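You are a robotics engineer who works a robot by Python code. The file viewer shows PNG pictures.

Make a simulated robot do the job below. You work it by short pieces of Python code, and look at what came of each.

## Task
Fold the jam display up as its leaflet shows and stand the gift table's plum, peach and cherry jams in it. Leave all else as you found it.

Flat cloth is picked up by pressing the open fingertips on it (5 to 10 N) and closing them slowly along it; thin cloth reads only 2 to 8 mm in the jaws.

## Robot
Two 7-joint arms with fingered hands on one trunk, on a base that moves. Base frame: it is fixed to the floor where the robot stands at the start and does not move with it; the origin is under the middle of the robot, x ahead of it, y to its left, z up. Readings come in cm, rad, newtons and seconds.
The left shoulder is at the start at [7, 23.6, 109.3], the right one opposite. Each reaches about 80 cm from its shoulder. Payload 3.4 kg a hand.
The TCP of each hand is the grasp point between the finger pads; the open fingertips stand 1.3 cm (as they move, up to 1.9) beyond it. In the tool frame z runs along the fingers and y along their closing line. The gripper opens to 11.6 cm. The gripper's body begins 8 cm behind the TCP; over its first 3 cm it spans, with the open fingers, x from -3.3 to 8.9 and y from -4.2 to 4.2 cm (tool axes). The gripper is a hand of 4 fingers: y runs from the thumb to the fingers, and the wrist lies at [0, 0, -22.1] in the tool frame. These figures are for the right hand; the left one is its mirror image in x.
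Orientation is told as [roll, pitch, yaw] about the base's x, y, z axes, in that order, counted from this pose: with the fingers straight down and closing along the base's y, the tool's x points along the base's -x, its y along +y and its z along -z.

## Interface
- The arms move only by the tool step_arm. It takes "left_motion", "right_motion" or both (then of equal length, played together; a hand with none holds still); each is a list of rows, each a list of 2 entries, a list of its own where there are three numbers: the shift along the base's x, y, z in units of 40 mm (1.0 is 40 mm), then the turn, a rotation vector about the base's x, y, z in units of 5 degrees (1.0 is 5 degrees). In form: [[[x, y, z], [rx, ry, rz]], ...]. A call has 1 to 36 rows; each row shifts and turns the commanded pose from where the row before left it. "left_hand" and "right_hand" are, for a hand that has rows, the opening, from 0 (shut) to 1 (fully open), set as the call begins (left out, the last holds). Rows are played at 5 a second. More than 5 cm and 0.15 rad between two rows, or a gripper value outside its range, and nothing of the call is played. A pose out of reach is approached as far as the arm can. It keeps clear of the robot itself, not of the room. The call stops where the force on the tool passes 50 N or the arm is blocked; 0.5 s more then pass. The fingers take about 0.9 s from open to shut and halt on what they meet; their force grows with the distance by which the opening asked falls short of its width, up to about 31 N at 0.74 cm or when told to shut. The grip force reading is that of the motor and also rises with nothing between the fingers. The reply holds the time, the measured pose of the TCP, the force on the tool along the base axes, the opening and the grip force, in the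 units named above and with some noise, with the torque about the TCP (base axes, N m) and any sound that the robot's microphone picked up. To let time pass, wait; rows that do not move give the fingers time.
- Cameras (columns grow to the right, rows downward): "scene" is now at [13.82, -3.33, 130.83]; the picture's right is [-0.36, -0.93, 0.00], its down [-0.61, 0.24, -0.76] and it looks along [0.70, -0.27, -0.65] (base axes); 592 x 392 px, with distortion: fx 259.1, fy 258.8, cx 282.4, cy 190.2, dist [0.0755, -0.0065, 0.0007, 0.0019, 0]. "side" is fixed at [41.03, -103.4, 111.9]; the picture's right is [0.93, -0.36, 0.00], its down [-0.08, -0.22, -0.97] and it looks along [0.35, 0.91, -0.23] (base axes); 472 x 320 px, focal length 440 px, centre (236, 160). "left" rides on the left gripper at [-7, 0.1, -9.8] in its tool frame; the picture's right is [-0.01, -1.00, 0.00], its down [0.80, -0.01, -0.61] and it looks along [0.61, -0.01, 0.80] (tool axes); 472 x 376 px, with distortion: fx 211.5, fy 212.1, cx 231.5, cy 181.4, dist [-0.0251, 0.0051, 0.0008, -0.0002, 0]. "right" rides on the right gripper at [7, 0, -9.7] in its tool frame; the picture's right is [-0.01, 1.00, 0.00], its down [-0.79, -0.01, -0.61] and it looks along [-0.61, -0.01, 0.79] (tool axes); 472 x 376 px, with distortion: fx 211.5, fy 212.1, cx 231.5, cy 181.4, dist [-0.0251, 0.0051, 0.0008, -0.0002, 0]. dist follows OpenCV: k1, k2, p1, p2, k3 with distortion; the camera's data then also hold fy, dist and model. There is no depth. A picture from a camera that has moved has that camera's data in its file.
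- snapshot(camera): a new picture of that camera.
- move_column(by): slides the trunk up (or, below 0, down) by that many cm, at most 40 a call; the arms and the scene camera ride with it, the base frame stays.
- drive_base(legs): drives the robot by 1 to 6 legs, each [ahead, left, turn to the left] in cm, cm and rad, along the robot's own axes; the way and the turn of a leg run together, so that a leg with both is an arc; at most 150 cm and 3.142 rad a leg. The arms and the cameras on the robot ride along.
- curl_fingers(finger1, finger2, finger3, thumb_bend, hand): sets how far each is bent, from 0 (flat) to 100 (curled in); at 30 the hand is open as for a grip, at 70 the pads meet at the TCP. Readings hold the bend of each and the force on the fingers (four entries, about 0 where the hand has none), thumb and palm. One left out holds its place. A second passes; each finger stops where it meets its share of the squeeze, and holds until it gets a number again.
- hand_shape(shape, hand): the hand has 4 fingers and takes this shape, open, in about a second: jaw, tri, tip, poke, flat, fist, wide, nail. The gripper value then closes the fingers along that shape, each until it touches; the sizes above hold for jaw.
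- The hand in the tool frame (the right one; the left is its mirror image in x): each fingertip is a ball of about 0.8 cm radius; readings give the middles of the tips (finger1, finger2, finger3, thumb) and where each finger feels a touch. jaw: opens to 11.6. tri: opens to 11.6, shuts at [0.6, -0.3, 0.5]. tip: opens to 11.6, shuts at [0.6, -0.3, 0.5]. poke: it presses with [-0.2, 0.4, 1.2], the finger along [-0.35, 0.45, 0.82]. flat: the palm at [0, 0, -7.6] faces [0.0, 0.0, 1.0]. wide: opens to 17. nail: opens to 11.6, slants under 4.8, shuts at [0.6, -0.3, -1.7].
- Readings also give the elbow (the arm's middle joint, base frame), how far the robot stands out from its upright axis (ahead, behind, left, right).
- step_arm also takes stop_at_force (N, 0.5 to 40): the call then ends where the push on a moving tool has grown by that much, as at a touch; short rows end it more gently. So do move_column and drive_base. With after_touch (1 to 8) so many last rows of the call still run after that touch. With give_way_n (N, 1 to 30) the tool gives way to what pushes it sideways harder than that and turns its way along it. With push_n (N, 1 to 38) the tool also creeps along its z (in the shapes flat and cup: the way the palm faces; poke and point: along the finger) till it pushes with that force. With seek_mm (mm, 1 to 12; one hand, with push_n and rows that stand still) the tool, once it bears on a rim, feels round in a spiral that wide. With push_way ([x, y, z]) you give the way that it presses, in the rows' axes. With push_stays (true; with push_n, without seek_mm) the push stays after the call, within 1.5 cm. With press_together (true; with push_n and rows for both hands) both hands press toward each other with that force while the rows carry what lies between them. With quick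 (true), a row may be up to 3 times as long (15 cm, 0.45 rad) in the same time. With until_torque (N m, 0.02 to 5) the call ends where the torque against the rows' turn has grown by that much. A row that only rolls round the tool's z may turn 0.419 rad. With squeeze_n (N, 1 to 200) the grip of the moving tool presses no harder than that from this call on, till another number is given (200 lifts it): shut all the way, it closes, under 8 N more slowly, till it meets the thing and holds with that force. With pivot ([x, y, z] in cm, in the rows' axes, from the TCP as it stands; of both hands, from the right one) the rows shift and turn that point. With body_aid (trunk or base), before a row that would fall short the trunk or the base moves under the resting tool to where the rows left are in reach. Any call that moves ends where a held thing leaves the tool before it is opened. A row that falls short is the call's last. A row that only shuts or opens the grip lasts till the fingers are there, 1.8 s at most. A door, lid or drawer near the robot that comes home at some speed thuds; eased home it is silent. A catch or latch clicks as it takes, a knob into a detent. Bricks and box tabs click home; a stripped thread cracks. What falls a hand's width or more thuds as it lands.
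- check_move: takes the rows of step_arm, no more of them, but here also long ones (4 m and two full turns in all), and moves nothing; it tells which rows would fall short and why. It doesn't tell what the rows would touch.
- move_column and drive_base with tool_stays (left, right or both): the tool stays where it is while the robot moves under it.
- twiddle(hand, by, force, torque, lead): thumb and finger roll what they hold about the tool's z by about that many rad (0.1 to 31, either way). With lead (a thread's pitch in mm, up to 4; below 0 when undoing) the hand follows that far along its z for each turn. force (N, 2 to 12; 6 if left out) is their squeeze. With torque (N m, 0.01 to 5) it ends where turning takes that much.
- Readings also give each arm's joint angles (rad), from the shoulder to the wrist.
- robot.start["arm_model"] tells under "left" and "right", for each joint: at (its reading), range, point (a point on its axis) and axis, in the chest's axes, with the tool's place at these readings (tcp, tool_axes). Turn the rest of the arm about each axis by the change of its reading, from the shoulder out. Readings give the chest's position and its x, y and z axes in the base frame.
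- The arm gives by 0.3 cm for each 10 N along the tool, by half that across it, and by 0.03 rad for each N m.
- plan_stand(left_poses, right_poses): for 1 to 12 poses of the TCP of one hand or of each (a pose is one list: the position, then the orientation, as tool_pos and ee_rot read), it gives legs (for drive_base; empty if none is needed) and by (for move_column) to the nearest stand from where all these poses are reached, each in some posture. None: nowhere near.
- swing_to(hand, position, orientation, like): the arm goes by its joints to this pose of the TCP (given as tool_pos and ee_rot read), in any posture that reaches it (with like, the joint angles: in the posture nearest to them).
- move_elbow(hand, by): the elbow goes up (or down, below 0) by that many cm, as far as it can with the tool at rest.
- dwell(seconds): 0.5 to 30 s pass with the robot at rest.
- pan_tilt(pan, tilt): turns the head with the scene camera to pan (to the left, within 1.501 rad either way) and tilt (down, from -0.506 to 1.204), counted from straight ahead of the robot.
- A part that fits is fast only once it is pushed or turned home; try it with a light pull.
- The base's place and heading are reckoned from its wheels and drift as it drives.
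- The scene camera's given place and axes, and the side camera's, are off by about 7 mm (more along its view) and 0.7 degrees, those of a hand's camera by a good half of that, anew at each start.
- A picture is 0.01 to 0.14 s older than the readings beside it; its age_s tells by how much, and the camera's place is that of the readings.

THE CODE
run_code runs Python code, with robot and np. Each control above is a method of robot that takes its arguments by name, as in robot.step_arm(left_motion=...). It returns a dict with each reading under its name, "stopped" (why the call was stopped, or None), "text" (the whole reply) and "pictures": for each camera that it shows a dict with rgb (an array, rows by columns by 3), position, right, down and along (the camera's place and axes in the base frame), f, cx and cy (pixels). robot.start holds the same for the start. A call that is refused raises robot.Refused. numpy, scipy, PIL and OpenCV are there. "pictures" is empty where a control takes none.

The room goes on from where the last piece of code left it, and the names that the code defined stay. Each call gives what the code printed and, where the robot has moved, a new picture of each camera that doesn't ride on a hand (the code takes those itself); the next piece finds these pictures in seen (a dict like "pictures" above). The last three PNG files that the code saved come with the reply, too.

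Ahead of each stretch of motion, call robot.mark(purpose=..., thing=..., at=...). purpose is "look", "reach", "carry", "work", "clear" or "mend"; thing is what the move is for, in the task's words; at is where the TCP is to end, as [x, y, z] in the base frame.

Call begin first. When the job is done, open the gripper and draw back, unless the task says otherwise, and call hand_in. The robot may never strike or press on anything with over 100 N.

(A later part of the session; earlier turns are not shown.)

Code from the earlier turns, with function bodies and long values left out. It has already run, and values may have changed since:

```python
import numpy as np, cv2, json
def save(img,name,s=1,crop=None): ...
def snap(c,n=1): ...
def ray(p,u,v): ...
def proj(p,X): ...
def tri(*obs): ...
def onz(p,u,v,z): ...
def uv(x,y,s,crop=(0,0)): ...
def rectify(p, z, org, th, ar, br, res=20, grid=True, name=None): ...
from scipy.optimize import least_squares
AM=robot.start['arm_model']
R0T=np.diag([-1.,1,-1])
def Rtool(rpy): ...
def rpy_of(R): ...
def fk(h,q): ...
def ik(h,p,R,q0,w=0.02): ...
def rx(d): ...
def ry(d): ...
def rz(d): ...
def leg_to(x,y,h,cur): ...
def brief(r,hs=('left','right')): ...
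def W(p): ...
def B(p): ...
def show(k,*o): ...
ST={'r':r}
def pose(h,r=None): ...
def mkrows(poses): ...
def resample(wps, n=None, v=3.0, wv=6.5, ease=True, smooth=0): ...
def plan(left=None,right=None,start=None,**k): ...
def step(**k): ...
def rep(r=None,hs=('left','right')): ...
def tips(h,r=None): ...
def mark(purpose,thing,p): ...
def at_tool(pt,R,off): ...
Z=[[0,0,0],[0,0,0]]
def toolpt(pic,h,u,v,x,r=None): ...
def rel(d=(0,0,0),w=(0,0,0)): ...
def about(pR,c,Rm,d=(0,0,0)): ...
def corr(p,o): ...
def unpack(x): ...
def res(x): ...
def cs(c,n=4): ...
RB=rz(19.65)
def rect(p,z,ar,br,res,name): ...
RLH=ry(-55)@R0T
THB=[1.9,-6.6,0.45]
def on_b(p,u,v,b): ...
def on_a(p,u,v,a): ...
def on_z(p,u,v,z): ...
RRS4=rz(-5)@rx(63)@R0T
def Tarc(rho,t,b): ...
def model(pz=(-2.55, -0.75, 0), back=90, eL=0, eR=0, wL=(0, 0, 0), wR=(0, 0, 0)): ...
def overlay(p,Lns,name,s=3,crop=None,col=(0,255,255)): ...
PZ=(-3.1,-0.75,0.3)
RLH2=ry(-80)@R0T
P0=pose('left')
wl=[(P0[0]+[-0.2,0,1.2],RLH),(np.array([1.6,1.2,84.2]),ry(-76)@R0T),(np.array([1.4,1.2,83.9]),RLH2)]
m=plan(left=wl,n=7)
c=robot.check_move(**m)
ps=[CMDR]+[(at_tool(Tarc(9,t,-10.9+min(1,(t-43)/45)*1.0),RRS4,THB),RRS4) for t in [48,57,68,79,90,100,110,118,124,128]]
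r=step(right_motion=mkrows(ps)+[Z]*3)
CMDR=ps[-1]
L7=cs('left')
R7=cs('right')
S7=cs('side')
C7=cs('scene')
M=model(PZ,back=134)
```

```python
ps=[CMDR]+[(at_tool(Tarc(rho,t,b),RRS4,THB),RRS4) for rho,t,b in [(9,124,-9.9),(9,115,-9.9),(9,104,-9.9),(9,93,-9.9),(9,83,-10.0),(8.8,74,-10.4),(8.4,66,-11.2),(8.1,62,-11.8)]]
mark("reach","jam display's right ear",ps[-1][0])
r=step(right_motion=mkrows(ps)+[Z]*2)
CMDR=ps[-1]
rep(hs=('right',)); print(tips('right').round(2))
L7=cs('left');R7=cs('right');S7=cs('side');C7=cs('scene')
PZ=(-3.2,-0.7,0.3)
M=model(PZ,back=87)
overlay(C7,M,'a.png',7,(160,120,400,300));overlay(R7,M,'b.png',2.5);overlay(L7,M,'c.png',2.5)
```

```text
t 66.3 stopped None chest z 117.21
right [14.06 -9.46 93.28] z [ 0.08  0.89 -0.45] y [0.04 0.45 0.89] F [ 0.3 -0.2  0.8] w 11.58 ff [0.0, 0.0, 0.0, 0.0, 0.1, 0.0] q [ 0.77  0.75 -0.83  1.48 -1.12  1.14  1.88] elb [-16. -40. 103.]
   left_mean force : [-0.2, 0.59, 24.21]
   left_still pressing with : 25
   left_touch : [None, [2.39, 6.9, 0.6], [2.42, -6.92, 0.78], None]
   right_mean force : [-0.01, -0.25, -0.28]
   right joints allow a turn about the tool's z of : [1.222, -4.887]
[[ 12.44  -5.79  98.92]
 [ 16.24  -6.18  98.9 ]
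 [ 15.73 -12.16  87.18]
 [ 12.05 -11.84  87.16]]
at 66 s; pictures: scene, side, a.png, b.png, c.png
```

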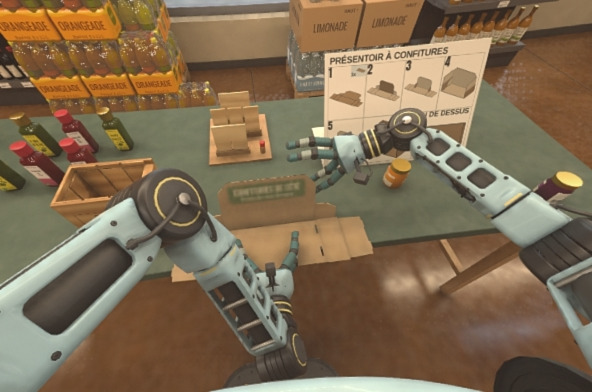

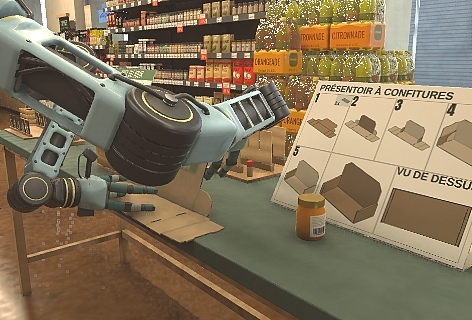

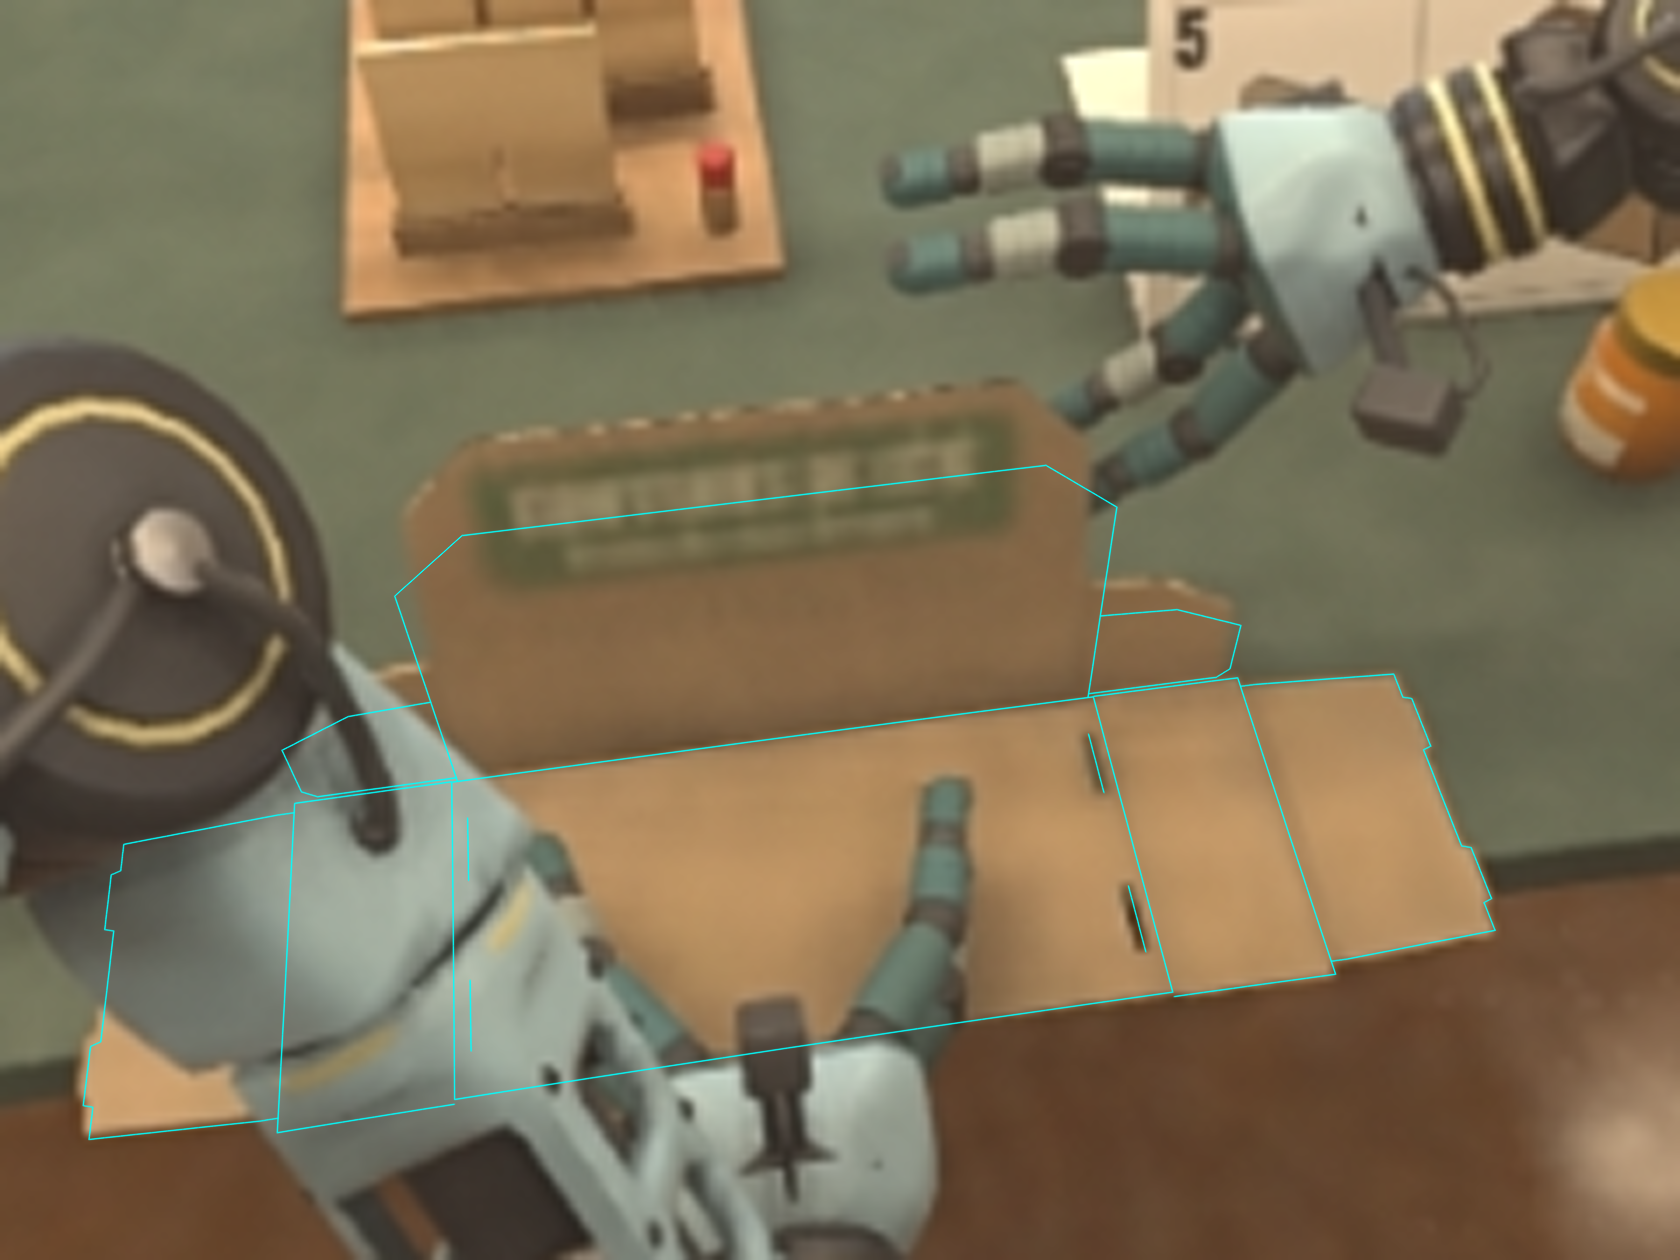

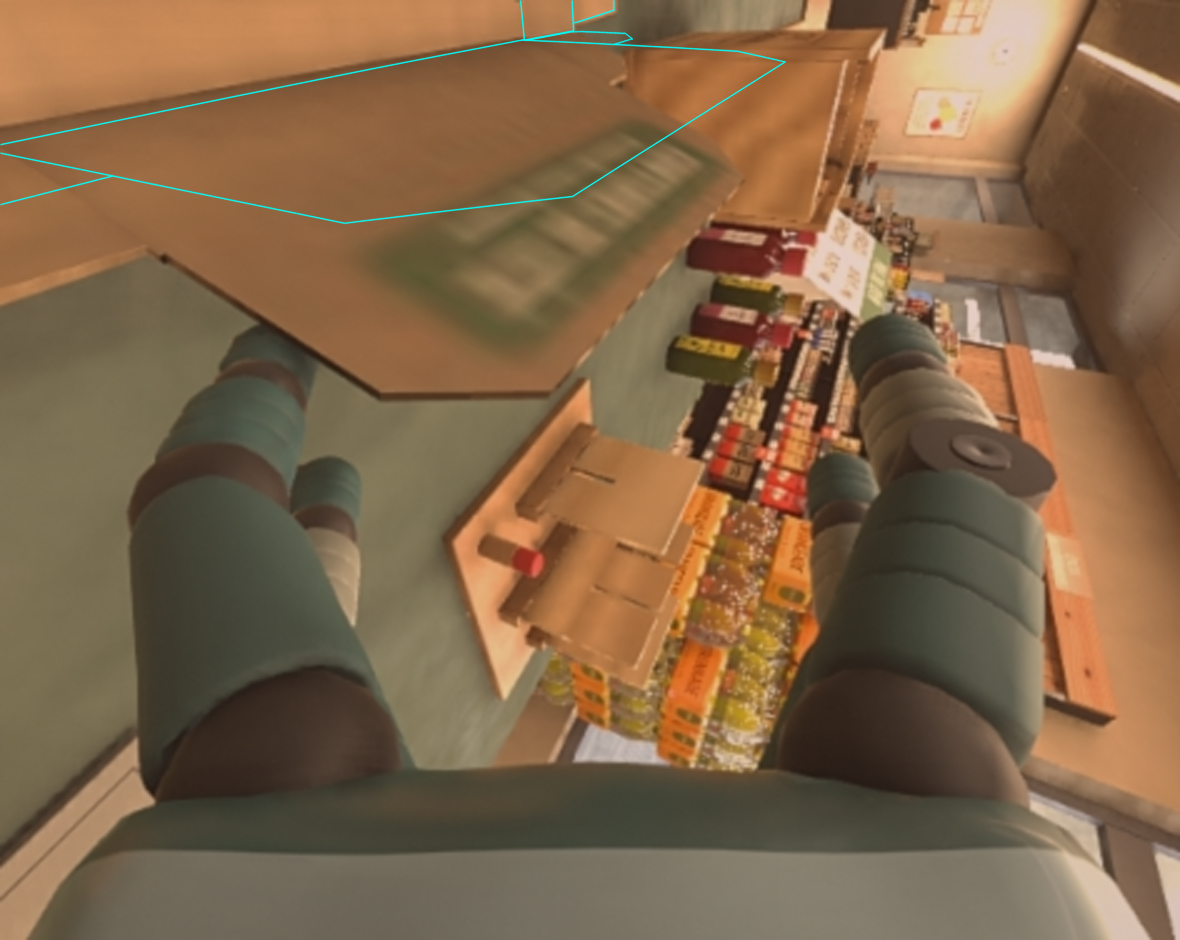

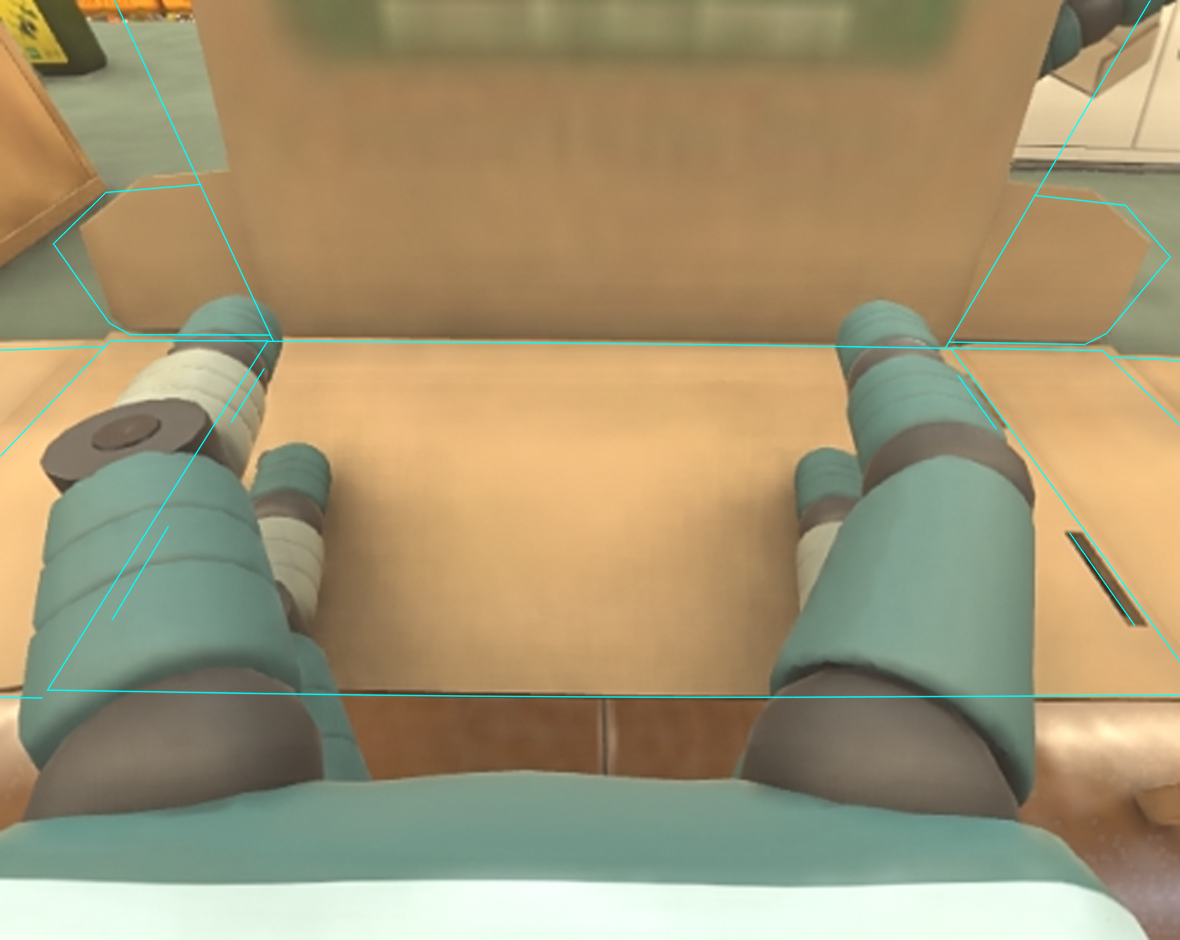

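```python
def fit_back(o):
    def f(x):
        M=model(PZ,back=x[0]);out=[]
        for p,k,i,u in o: out+=list(proj(p,W(M[k][i]))[0]-u)
        return out
    s=least_squares(f,[70.]);return s.x.round(1),np.round(s.fun,1)
print(fit_back([(R7,'back',4,uv(380,396,2.5)),(R7,'back',3,uv(550,394,2.5)),(R7,'back',2,uv(740,178,2.5))]))
print(fit_back([(C7,'back',3,uv(1015,383,7,(160,120))),(C7,'back',2,uv(468,443,7,(160,120)))]))
r=robot.dwell(seconds=2.0); ST['r']=r; print(r['right_finger forces'],r.get('right_touch'),RB.T@np.array(r['right_mean force']))
R8=cs('right');L8=cs('left')
save(R8['rgb'],'a.png',8,(60,80,200,190));save(L8['rgb'],'b.png',12,(380,0,472,60))
print(np.abs(R8['rgb'].astype(int)-R7['rgb']).mean())
```

```text
(array([68.7]), array([-1.3,  1.1, -1. ,  0.1,  2.2, -0.9]))
(array([68.]), array([ 0.1, -0.3, -0.5,  0.2]))
[0.0, 0.0, 0.1, 0.1, 0.0, 0.0] None [-0.00268225 -0.12646266 -0.24      ]
2.8412406839764395
at 68 s; pictures: scene, side, a.png, b.png
```

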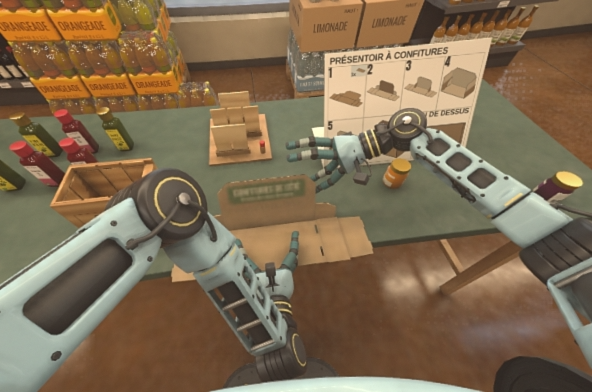

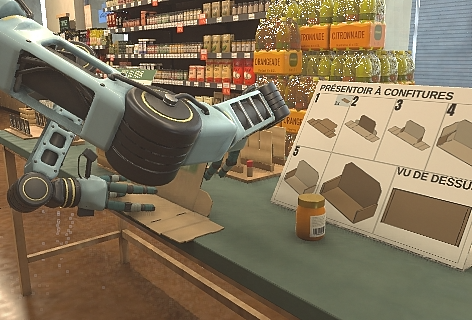

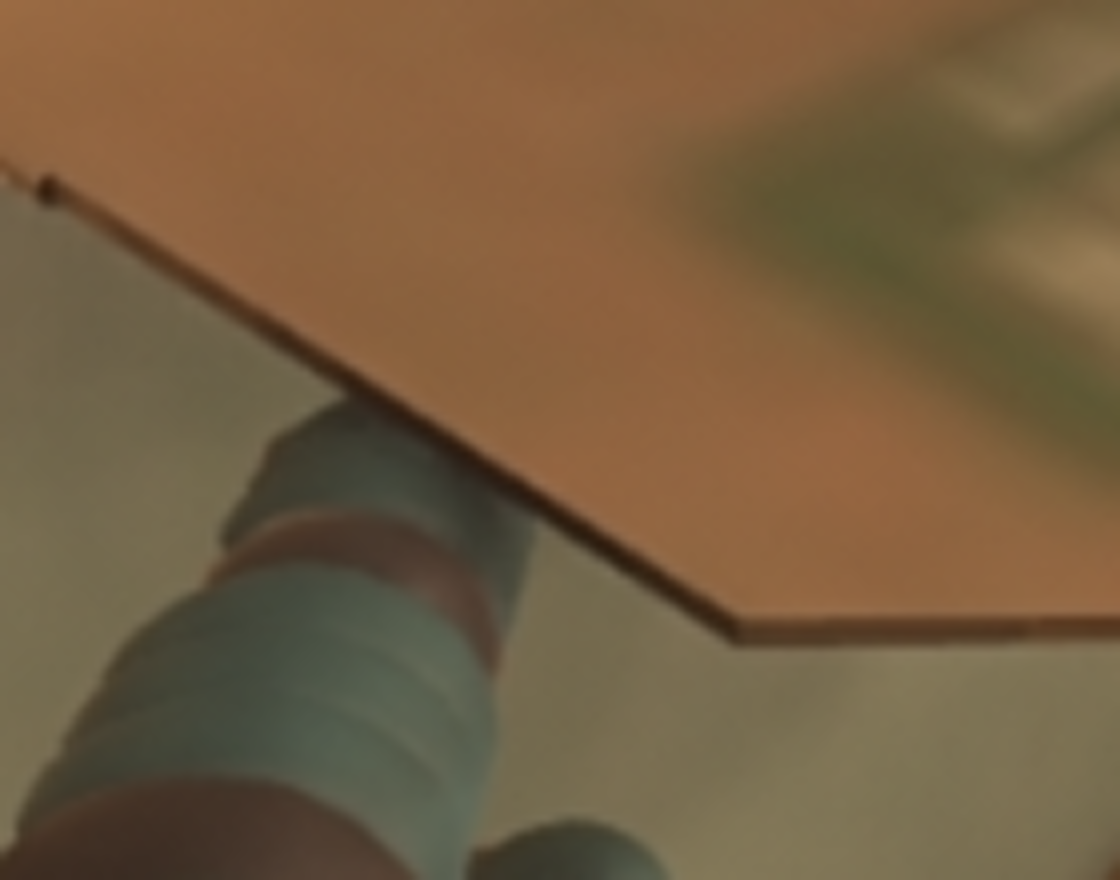

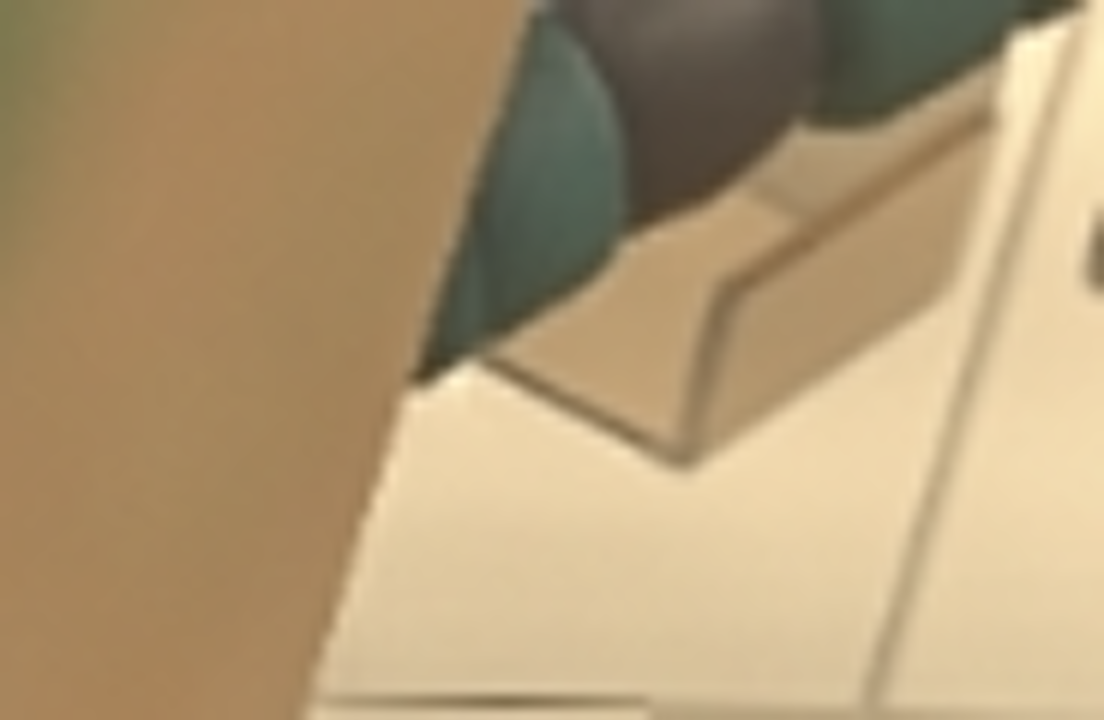

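```python
CB=np.array([8.15,0,80.1])
RLH3=rz(-12)@ry(-60)@R0T
pL=at_tool([2.1,17.3,81.7],RLH3,[1.9,0,0.5])
P0=pose('left')
wl=[(P0[0]+[0,0.3,1.6],P0[1]),(np.array([2.2,9,85.2]),rz(-6)@ry(-68)@R0T),(pL+[0,-1,0.9],RLH3),(pL+[0,0,0.3],RLH3)]
RRS5=rx(60)@R0T
wr=[(at_tool([14.4,-11.8,89.0],RRS4,THB),RRS4),(at_tool([14.9,-8,90.2],RRS5,THB),RRS5),(at_tool([14.9,2.5,90.2],RRS5,THB),RRS5)]
m=plan(left=wl,right=wr,n=11,smooth=1)
c=robot.check_move(**m);print(c['text'])
```

```text
left hand would fall short: row 4, 5, 6, 7, 8, 9, 10, 11 (row 4: joint 3, 5 at its end (1 is at the shoulder); short by 0.7 cm and 0.017 rad; another posture of the arm reaches the last pose; with body_aid the robot looks for a place from which the rows are in reach)
left fingertips at the last pose, as now bent (base frame): [[49.3, 14.8, 84.6], [47.4, 14.6, 81.3], [49.1, 1.5, 81.3], [51.1, 1.8, 84.6]]
right fingertips at the last pose, as now bent (base frame): [[63.1, 4.7, 101.7], [66.7, 6.0, 101.7], [68.9, -0.2, 90.3], [65.4, -1.5, 90.3]]
at 68 s; pictures: scene, side
```

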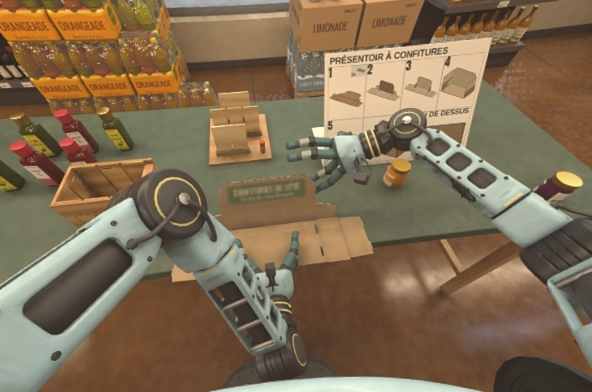

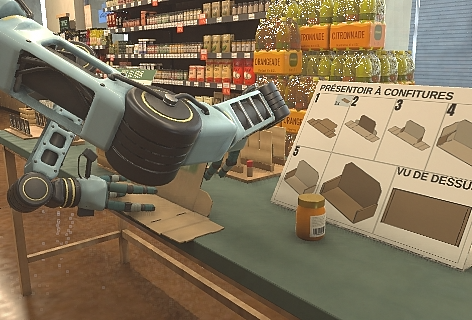

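```python
def chest(r=None):
    r=r or ST['r']; return np.array(r['chest position']),np.array(r['chest axes']).T
def toC(p,R):
    c,A=chest(); return A.T@(W(p)-c),A.T@RB@R
def fkB(h,q):
    c,A=chest();p,R,pts=fk(h,q)
    return B(c+A@p),RB.T@A@R,np.array([B(c+A@x) for x in pts])
print(fkB('left',ST['r']['left_joint angles'])[0],pose('left')[0])
def sols(h,p,R,n=24,seed=0):
    rg=np.array(AM[h]['range']);rs=np.random.RandomState(seed);out=[]
    pc,Rc=toC(p,R)
    for i in range(n):
        q,e=ik(h,pc,Rc,rg[:,0]+(rg[:,1]-rg[:,0])*(0.1+0.8*rs.rand(7)))
        if e<0.05: out.append(q)
    return sorted(out,key=lambda q:(q[5]>0,q[0]))
def margin(h,q):
    rg=np.array(AM[h]['range']);return np.minimum(q-rg[:,0],rg[:,1]-q).min()
for nm,(p,R) in {'H2':(pL+[0,0,1.5],RLH3),'H2 yaw-30':(pL+[0,0,1.5],rz(-30)@ry(-60)@R0T),'S1':([-2.1,19.6,80.1],rx(90)@ry(-90)@R0T)}.items():
    print(nm)
    for q in sols('left',p,R): print(' ',q.round(2),round(margin('left',q),2),fkB('left',q)[2][3].round(0))
```

```text
[ 1.32899471  1.08135993 82.79247245] [ 1.52368303  1.01306675 82.79      ]
H2
  [-0.83 -0.37 -0.07  2.46  0.26 -0.67  0.91] 0.03 [-46.  17.  98.]
  [-0.83 -0.37 -0.07  2.46  0.26 -0.67  0.91] 0.03 [-46.  17.  98.]
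  [-0.83 -0.37 -0.07  2.46  0.26 -0.67  0.91] 0.03 [-46.  17.  98.]
  [-0.82 -0.24 -0.1   2.46  0.16 -0.64  1.11] 0.06 [-47.  20.  97.]
  [-0.78  0.09 -0.17  2.46 -0.11 -0.63  1.63] 0.06 [-46.  29.  96.]
  [-0.74  0.29 -0.23  2.46 -0.26 -0.67  1.94] 0.06 [-44.  34.  96.]
  [-0.7   0.41 -0.27  2.46 -0.34 -0.7   2.11] 0.06 [-42.  37.  96.]
  [-0.33  0.99 -0.68  2.46 -0.54 -0.96  2.83] 0.06 [-31.  48. 101.]
  [-0.2   1.06 -0.81  2.46 -0.55 -1.01  2.93] 0.06 [-28.  48. 102.]
  [-0.12  1.09 -0.89  2.46 -0.55 -1.04  2.97] 0.03 [-27.  49. 103.]
  [ 0.81  1.18 -1.84  2.46 -0.52 -1.22 -2.97] 0.03 [-18.  49. 108.]
  [ 0.81  1.18 -1.84  2.46 -0.52 -1.22 -2.97] 0.03 [-18.  49. 108.]
  [-0.61  0.66 -0.38  2.46  2.68  0.79 -0.71] 0.06 [-38.  42.  97.]
  [-0.43  0.91 -0.57  2.46  2.61  0.92 -0.41] 0.06 [-33.  46. 100.]
  [-0.41  0.92 -0.59  2.46  2.61  0.93 -0.39] 0.06 [-32.  47. 100.]
  [-0.31  1.   -0.7   2.46  2.6   0.97 -0.29] 0.06 [-30.  48. 101.]
  [ 0.39  1.19 -1.41  2.46  2.6   1.15  0.03] 0.06 [-22.  50. 106.]
  [ 2.86  2.12  2.41  2.46  2.59  0.98 -0.27] 0.06 [-30.  48. 101.]
H2 yaw-30
  [-0.72  0.1   0.06  2.42  0.65 -0.77  0.95] 0.09 [-44.  29.  95.]
  [-0.72  0.09  0.06  2.42  0.65 -0.78  0.93] 0.09 [-44.  29.  95.]
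  [-0.72  0.59 -0.07  2.42  0.36 -0.55  1.6 ] 0.09 [-41.  41.  98.]
  [-0.71  0.66 -0.09  2.42  0.28 -0.52  1.73] 0.09 [-40.  43.  99.]
  [-0.69 -0.21  0.14  2.42  0.7  -0.95  0.66] 0.09 [-44.  21.  95.]
  [-0.66 -0.37  0.19  2.42  0.69 -1.05  0.52] 0.03 [-43.  17.  95.]
  [-0.66 -0.37  0.19  2.42  0.69 -1.05  0.52] 0.03 [-43.  17.  95.]
  [-0.48  1.2  -0.43  2.42 -0.36 -0.55  2.75] 0.09 [-30.  51. 106.]
  [-0.22  1.32 -0.71  2.42 -0.48 -0.6   2.97] 0.03 [-27.  52. 108.]
  [ 1.05  1.38 -2.03  2.42 -0.62 -0.73 -2.97] 0.03 [-21.  52. 112.]
  [ 1.05  1.38 -2.03  2.42 -0.62 -0.73 -2.97] 0.03 [-21.  52. 112.]
  [ 1.05  1.38 -2.03  2.42 -0.62 -0.73 -2.97] 0.03 [-21.  52. 112.]
  [-0.73  0.29  0.01  2.43 -2.57  0.67 -1.97] 0.09 [-43.  35.  96.]
  [-0.73  0.2   0.03  2.43 -2.53  0.72 -2.08] 0.09 [-44.  32.  95.]
  [-0.72  0.64 -0.08  2.43 -2.83  0.53 -1.46] 0.03 [-40.  42.  99.]
  [-0.71 -0.11  0.11  2.43 -2.45  0.89 -2.4 ] 0.09 [-44.  24.  95.]
  [-0.29  1.3  -0.64  2.43  2.68  0.59 -0.21] 0.09 [-27.  51. 108.]
  [-0.23  1.32 -0.71  2.43  2.66  0.6  -0.17] 0.09 [-27.  52. 108.]
  [-0.08  1.35 -0.86  2.43  2.63  0.62 -0.1 ] 0.09 [-26.  52. 109.]
  [ 0.55  1.4  -1.52  2.43  2.56  0.68  0.07] 0.09 [-23.  52. 111.]
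  [ 2.94  1.82  2.41  2.42  2.66  0.6  -0.16] 0.03 [-27.  52. 108.]
S1
  [-0.73  0.43 -0.5   1.92 -2.09 -0.85  2.23] 0.42 [-43.  37.  97.]
  [-0.66  0.54 -0.6   1.92 -1.97 -0.95  2.17] 0.49 [-41.  39.  97.]
  [-0.12  0.85 -1.28  1.92 -1.55 -1.41  2.08] 0.6 [-29.  44.  97.]
  [ 0.13  0.87 -1.58  1.92 -1.42 -1.56  2.09] 0.44 [-25.  44.  98.]
  [ 0.26  0.86 -1.72  1.92 -1.36 -1.64  2.1 ] 0.37 [-23.  44.  98.]
  [-0.91 -0.21 -0.05  1.92 -0.14  0.56 -0.05] 0.19 [-48.  21.  99.]
  [-0.89  0.02 -0.19  1.92  0.36  0.59 -0.44] 0.27 [-48.  27.  98.]
  [-0.87  0.1  -0.24  1.92  0.52  0.62 -0.56] 0.28 [-48.  29.  97.]
  [-0.86  0.14 -0.27  1.92  0.61  0.64 -0.62] 0.3 [-47.  30.  97.]
  [-0.83  0.23 -0.33  1.92  0.76  0.69 -0.73] 0.32 [-46.  32.  97.]
  [-0.82  0.25 -0.34  1.92  0.78  0.7  -0.74] 0.33 [-46.  32.  97.]
  [-0.77  0.37 -0.44  1.92  0.96  0.79 -0.86] 0.38 [-44.  35.  97.]
  [-0.69  0.49 -0.56  1.92  1.12  0.91 -0.95] 0.46 [-42.  38.  97.]
  [-0.66  0.55 -0.62  1.92  1.18  0.96 -0.97] 0.5 [-41.  39.  97.]
  [-0.18  0.83 -1.21  1.92  1.56  1.37 -1.06] 0.6 [-30.  44.  97.]
  [ 0.04  0.87 -1.47  1.92  1.68  1.51 -1.06] 0.5 [-26.  45.  97.]
  [ 2.54  2.54  2.45  1.92  1.26  1.03 -1.  ] 0.03 [-39.  40.  97.]
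at 68 s; pictures: none, as the robot has not moved
```

```python
def handpts(h,p,R,w=6.6):
    sx=1 if h=='right' else -1
    P=[[x,y,0.5] for x in(-1.9,1.9) for y in(-w,w)]+[[sx*8.9,0,-9],[0,0,-8],[0,0,-22]]
    return np.array([p+R@np.array(t) for t in P])
def simswing(h,q0,q1,n=11,pr=True):
    out=[]
    for t in np.linspace(0,1,n):
        p,R,pts=fkB(h,np.array(q0)*(1-t)+np.array(q1)*t);H=handpts(h,p,R);out.append((p,H,pts))
        if pr: print('  ',round(t,1),p.round(1),'z',R[:,2].round(2),'tips amax %.1f zmin %.1f'%(H[:4,0].max(),H[:4,2].min()),'cam',H[4].round(0),'wrist',H[6].round(0),'elb',pts[3].round(0))
    return out
rsave=ST['r'];rr=dict(rsave);rr['chest position']=list(np.array(rsave['chest position'])+[0,0,6]);ST['r']=rr
q0=np.array(rsave['left_joint angles'])
tgt=(pL+[-1,0,5],RLH3)
for q in sols('left',*tgt,n=30):
    if q[5]<0:
        o=simswing('left',q0,q,pr=False);Ps=np.array([x[0] for x in o]);Hs=np.concatenate([x[1][:4] for x in o])
        print(q.round(2),round(margin('left',q),2),'len',np.linalg.norm(np.diff(Ps,axis=0),axis=1).sum().round(0),Hs.min(0).round(0),Hs.max(0).round(0))
ST['r']=rsave
```

```text
[-0.87 -0.37 -0.05  2.39  0.36 -0.58  0.82] 0.03 len 197.0 [-52. -23.  79.] [ 12.  24. 144.]
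[-0.87 -0.37 -0.05  2.39  0.36 -0.58  0.82] 0.03 len 197.0 [-52. -23.  79.] [ 12.  24. 144.]
[-0.87 -0.37 -0.05  2.39  0.36 -0.58  0.82] 0.03 len 197.0 [-52. -23.  79.] [ 12.  24. 144.]
[-0.86 -0.23 -0.08  2.39  0.23 -0.54  1.06] 0.12 len 189.0 [-51. -24.  79.] [ 11.  24. 141.]
[-0.81  0.12 -0.18  2.39 -0.16 -0.53  1.7 ] 0.12 len 169.0 [-49. -25.  78.] [  9.  24. 133.]
[-0.8   0.21 -0.21  2.39 -0.25 -0.55  1.86] 0.12 len 164.0 [-49. -25.  78.] [  9.  24. 130.]
[-0.78  0.27 -0.23  2.39 -0.31 -0.56  1.96] 0.12 len 160.0 [-48. -25.  78.] [  8.  24. 129.]
[-0.78  0.28 -0.23  2.39 -0.32 -0.57  1.98] 0.12 len 159.0 [-48. -25.  78.] [  8.  24. 128.]
[-0.76  0.36 -0.26  2.39 -0.39 -0.59  2.1 ] 0.12 len 155.0 [-48. -25.  78.] [  8.  24. 126.]
[-0.56  0.78 -0.5   2.39 -0.62 -0.8   2.68] 0.12 len 133.0 [-44. -21.  77.] [  6.  24. 115.]
[-0.38  0.96 -0.7   2.39 -0.65 -0.91  2.89] 0.11 len 125.0 [-43. -18.  75.] [  6.  24. 110.]
[-0.26  1.02 -0.82  2.39 -0.66 -0.97  2.97] 0.03 len 121.0 [-43. -18.  75.] [  5.  24. 108.]
[ 0.59  1.16 -1.71  2.39 -0.62 -1.19 -2.97] 0.03 len 107.0 [-37. -12.  71.] [  4.  24. 100.]
[ 0.59  1.16 -1.71  2.39 -0.62 -1.19 -2.97] 0.03 len 107.0 [-37. -12.  71.] [  4.  24. 100.]
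at 68 s; pictures: none, as the robot has not moved
```

```python
RLV=rz(90)@R0T
pL=np.array([3.8,19.6,82.2])
P0=pose('left')
wl=[(P0[0]+[0,0,2.0],ry(-75)@R0T),(np.array([2.0,5,87]),rz(10)@ry(-35)@R0T),(np.array([2.5,14,86.5]),rz(55)@ry(-8)@R0T),(pL+[0,0,2],RLV),(pL,RLV)]
m=plan(left=wl,right=wr,smooth=1,wv=7.0)
print(len(m['left_motion']))
c=robot.check_move(**m);print(c['text'])
```

```text
22
every row is in reach
left fingertips at the last pose, as now bent (base frame): [[42.3, 10.4, 80.9], [43.5, 6.8, 81.0], [56.0, 11.2, 81.0], [54.7, 14.8, 80.9]]
right fingertips at the last pose, as now bent (base frame): [[63.1, 4.7, 101.7], [66.7, 6.0, 101.7], [68.9, -0.2, 90.3], [65.4, -1.5, 90.3]]
at 68 s; pictures: scene, side
```

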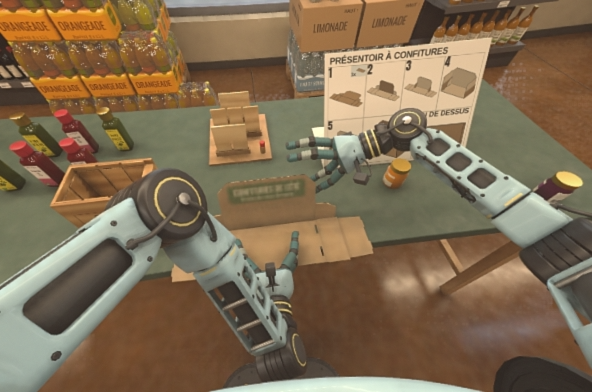

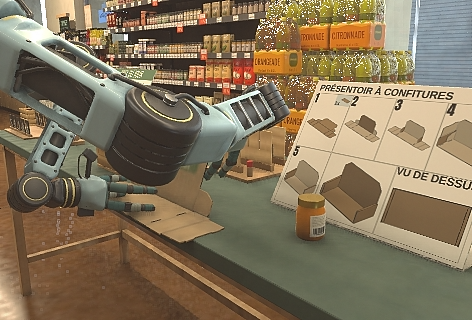

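```python
mark("reach","jam display",pL)
k=10
r=step(left_motion=m['left_motion'][:k],right_motion=m['right_motion'][:k]); print(r['stopped'])
r=step(left_motion=m['left_motion'][k:],right_motion=m['right_motion'][k:],left_hand=0.39)
CMDR=wr[-1]
rep(); print(tips('left').round(2),tips('right').round(2))
L7=cs('left');R7=cs('right');S7=cs('side');C7=cs('scene')
M=model(PZ,back=68.5)
overlay(C7,M,'a.png',7,(130,120,400,300));overlay(L7,M,'c.png',2.5)
```

```text
None
t 74.3 stopped None chest z 117.21
left [ 3.86 19.92 81.63] z [ 0.   -0.01 -1.  ] y [-1. -0. -0.] F [ 0.7 -0.8  3.9] w 4.63 ff [2.0, 0.0, 0.0, 0.1, 2.5, 0.1] q [ 1.53  0.95 -1.96  2.04 -1.8   1.19  1.2 ] elb [-10.  45. 116.]
right [16.8   5.54 96.13] z [ 0.    0.86 -0.5 ] y [0.   0.5  0.86] F [ 0.2 -0.2 -0.8] w 11.58 ff [0.0, 0.1, 0.0, 0.0, 0.0, 0.0] q [ 1.    0.36 -0.99  1.29 -1.31  1.1   2.08] elb [ -9. -30. 105.]
   left_touch : [[-2.15, 3.28, 1.25], None, None, [-2.01, -3.42, 1.33]]
   left joints allow a turn about the tool's z of : [4.189, -1.745]
   right joints allow a turn about the tool's z of : [1.745, -5.061]
[[ 0.83 21.85 81.22]
 [ 0.9  18.05 81.3 ]
 [ 6.8  17.98 81.31]
 [ 6.95 21.9  81.2 ]] [[ 14.87   9.37 101.56]
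 [ 18.69   9.31 101.55]
 [ 18.68   2.65  90.19]
 [ 14.99   2.65  90.16]]
at 74 s; pictures: scene, side, a.png, c.png
```

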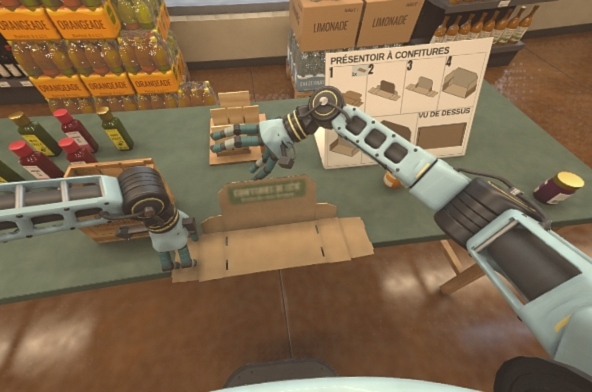

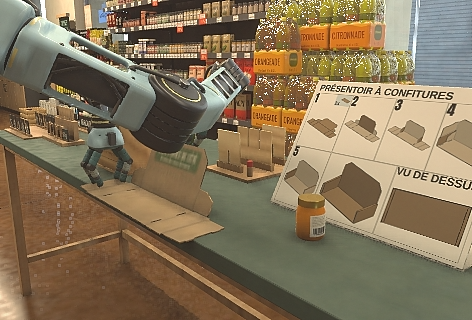

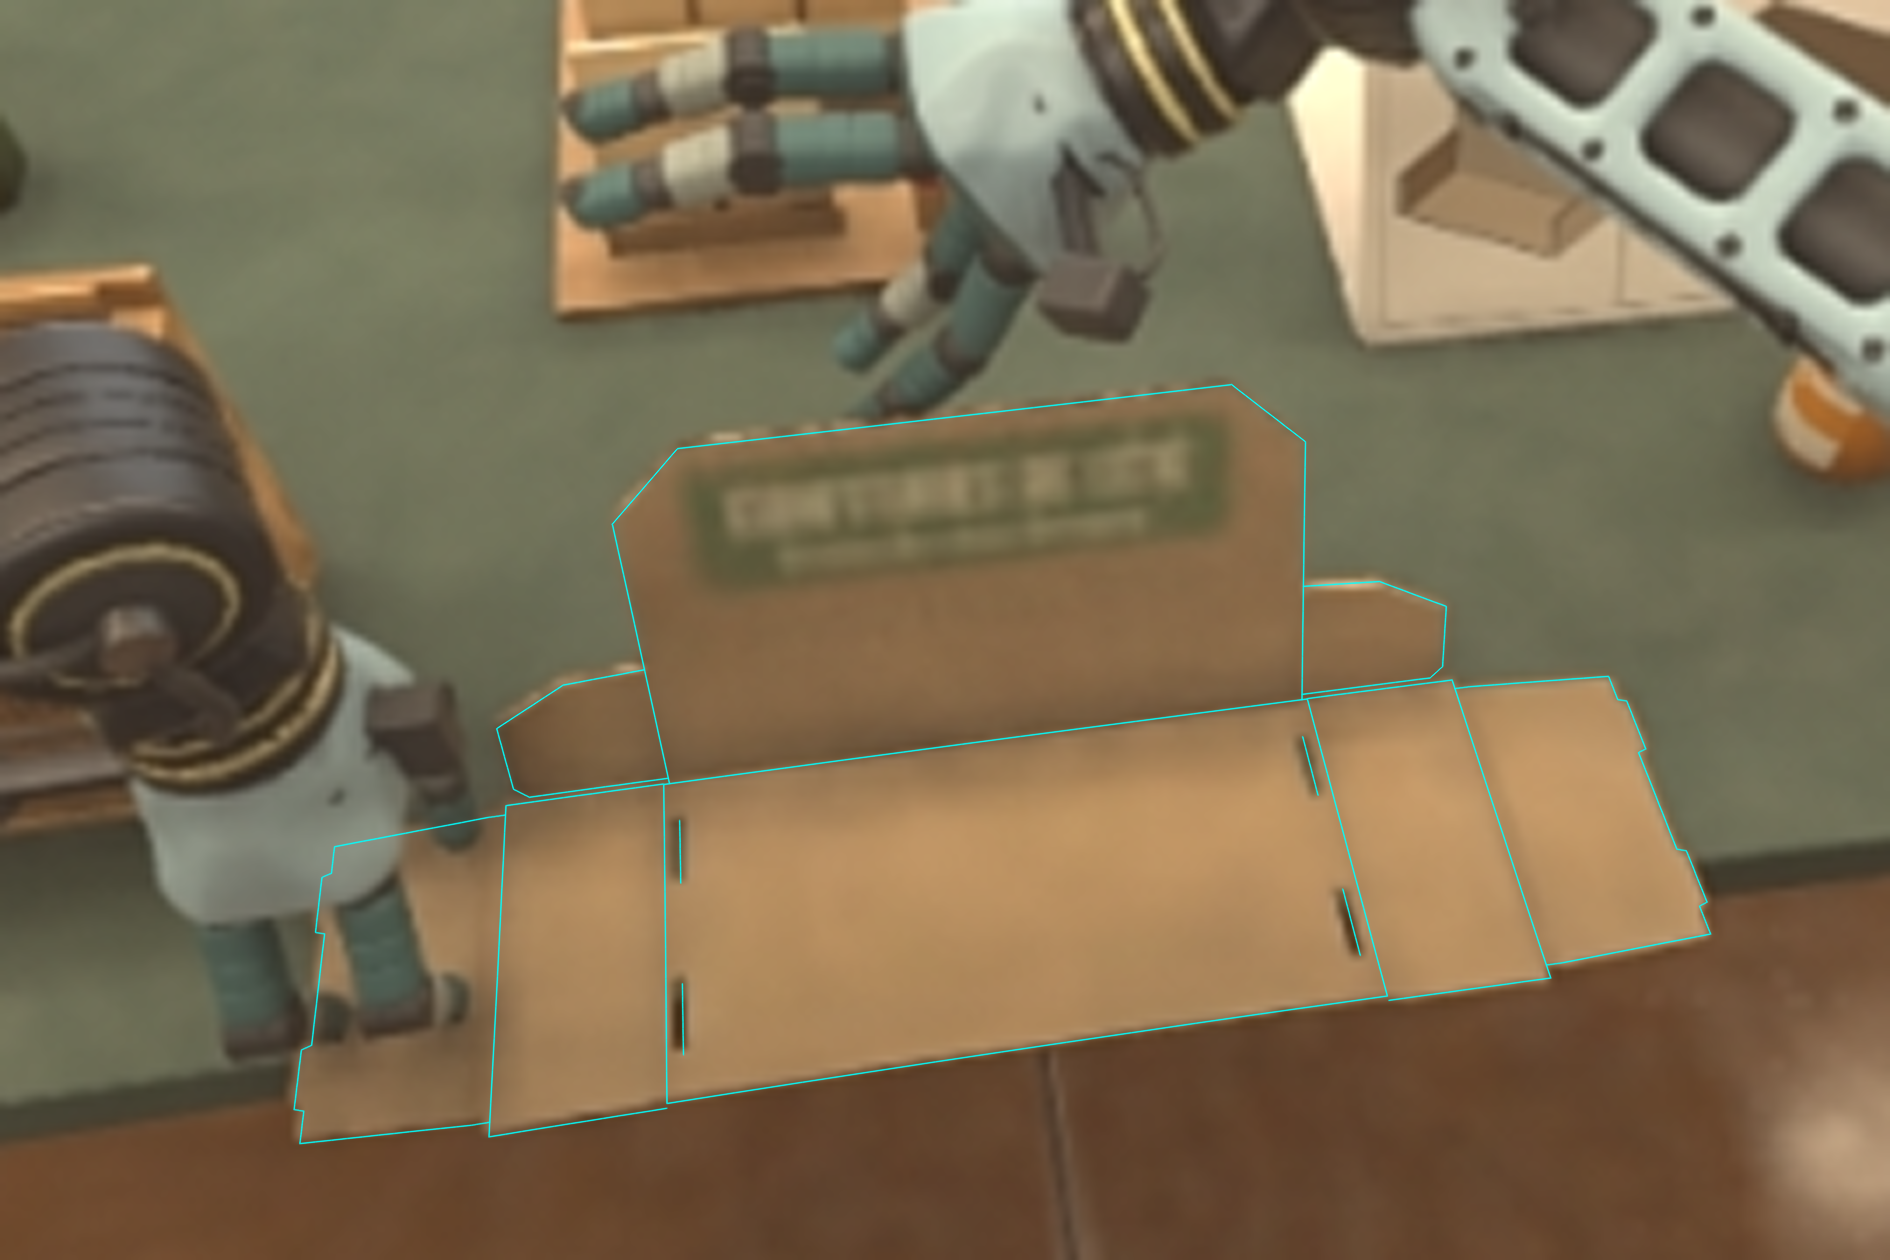

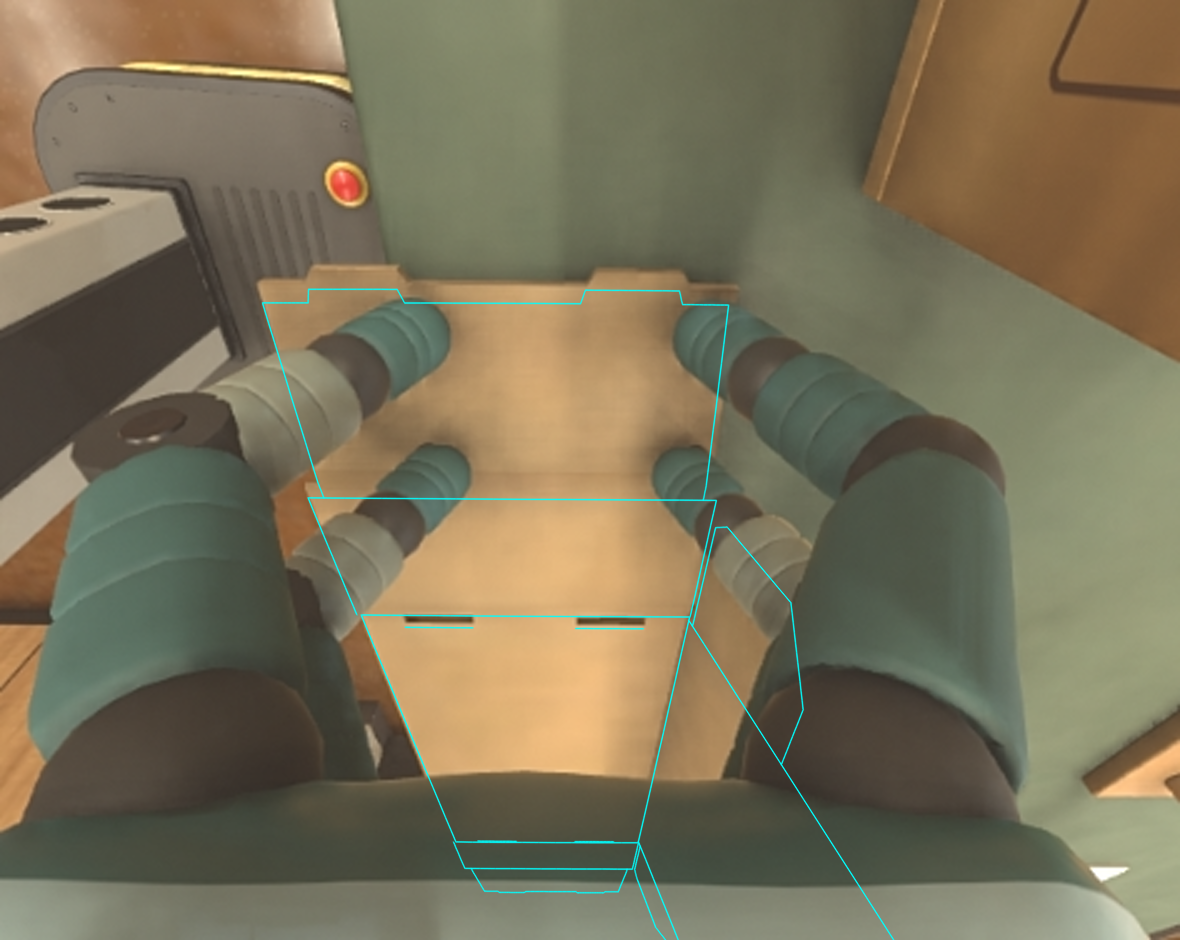

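```python
mark("work","jam display",[3.9,19.9,81.5])
r=step(left_motion=[Z]*7,push_n=28,push_way=[0,0,-1],push_stays=True)
rep(hs=('left',))
ps=[CMDR]+[(at_tool(Tarc(rho,t,2.5),RRS5,THB),RRS5) for rho,t in [(11.8,60),(11.2,68),(10.8,78),(10.8,89),(10.8,100),(10.8,111),(10.8,122),(10.8,132),(10.8,140),(10.8,145)]]
mark("work","jam display's back panel",at_tool(Tarc(10.8,167,2.5),RRS5,THB))
r=step(right_motion=mkrows(ps)); CMDR=ps[-1]
rep(hs=('right',))
ps=[CMDR]+[(at_tool(Tarc(10.8,t,2.5),RRS5,THB),RRS5) for t in [149,153,157,161,164,167]]
r=step(right_motion=mkrows(ps)+[Z]*2,stop_at_force=3.5); CMDR=ps[-1]
rep(); print(tips('right').round(2))
L7=cs('left');R7=cs('right');S7=cs('side');C7=cs('scene')
M=model(PZ,back=171)
overlay(C7,M,'a.png',7,(130,120,400,300));overlay(S7,M,'b.png',6,(70,110,300,260));overlay(L7,M,'c.png',2.5)
```

```text
t 75.9 stopped None chest z 117.38
left [ 3.81 19.77 81.67] z [ 0.  0. -1.] y [-1.  0. -0.] F [-0.9  3.  29. ] w 4.47 ff [9.1, 7.9, 0.0, 0.0, 12.0, 0.1] q [ 1.52  0.94 -1.96  2.03 -1.8   1.2   1.2 ] elb [ -9.  45. 115.]
   left_mean force : [-0.8, 1.59, 24.16]
   left_still pressing with : 28
   left_touch : [[-1.91, 3.37, 1.25], [1.87, 3.42, 1.25], None, [-1.81, -3.24, 1.35]]
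   right_mean force : [-0.09, 0.22, -0.33]
   left joints allow a turn about the tool's z of : [4.189, -1.745]
t 78.5 stopped None chest z 117.22
right [ 1.14  5.22 92.78] z [-0.    0.86 -0.51] y [-0.01  0.51  0.86] F [ 6.2 -1.  10.7] w 11.57 ff [0.0, 0.1, 0.1, 0.1, 11.6, 0.1] q [ 0.75  0.71 -1.09  2.   -1.52  0.84  2.38] elb [-16. -38. 102.]
   left_still pressing with : 28
   left_touch : [[-1.94, 3.29, 1.42], [1.86, 3.43, 1.43], [1.78, -3.3, 1.38], [-2.24, -3.39, 1.36]]
   right_touch : [None, None, None, [2.21, -6.68, 1.22]]
   right joints allow a turn about the tool's z of : [0.698, -5.236]
t 79.8 stopped stopped in row 2 (right hand): the force on the tool changed by as much as was asked; the commanded pose now lies on the row's line, as far along as the tool got chest z 117.28
left [ 3.73 19.62 81.63] z [ 0. -0. -1.] y [-1.    0.01 -0.  ] F [-2.2 -0.7 26.1] w 4.49 ff [10.8, 3.6, 3.2, 0.0, 9.4, 0.1] q [ 1.52  0.94 -1.96  2.03 -1.8   1.2   1.19] elb [ -9.  45. 115.]
right [ 0.92  5.65 92.54] z [-0.    0.87 -0.5 ] y [-0.    0.5   0.87] F [3.7 3.7 7.1] w 11.63 ff [0.1, 0.1, 0.0, 0.0, 8.1, 0.1] q [ 0.74  0.71 -1.09  2.   -1.52  0.83  2.37] elb [-16. -38. 102.]
   left_still pressing with : 28
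   left_touch : [[-1.95, 3.29, 1.32], [1.66, 3.43, 1.28], [1.84, -3.42, 1.44], [-1.87, -3.41, 1.43]]
   right_touch : [None, None, None, [2.34, -7.74, 0.78]]
   right joints allow a turn about the tool's z of : [0.698, -5.236]
   stopped in row 2 (right hand) : the force on the tool changed by as much as was asked; the commanded pose now lies on the row's line, as far along as the tool got
[[-1.05  9.45 97.97]
 [ 2.77  9.42 97.97]
 [ 2.84  2.78 86.6 ]
 [-0.98  2.45 86.4 ]]
at 80 s; pictures: scene, side, a.png, b.png, c.png
```

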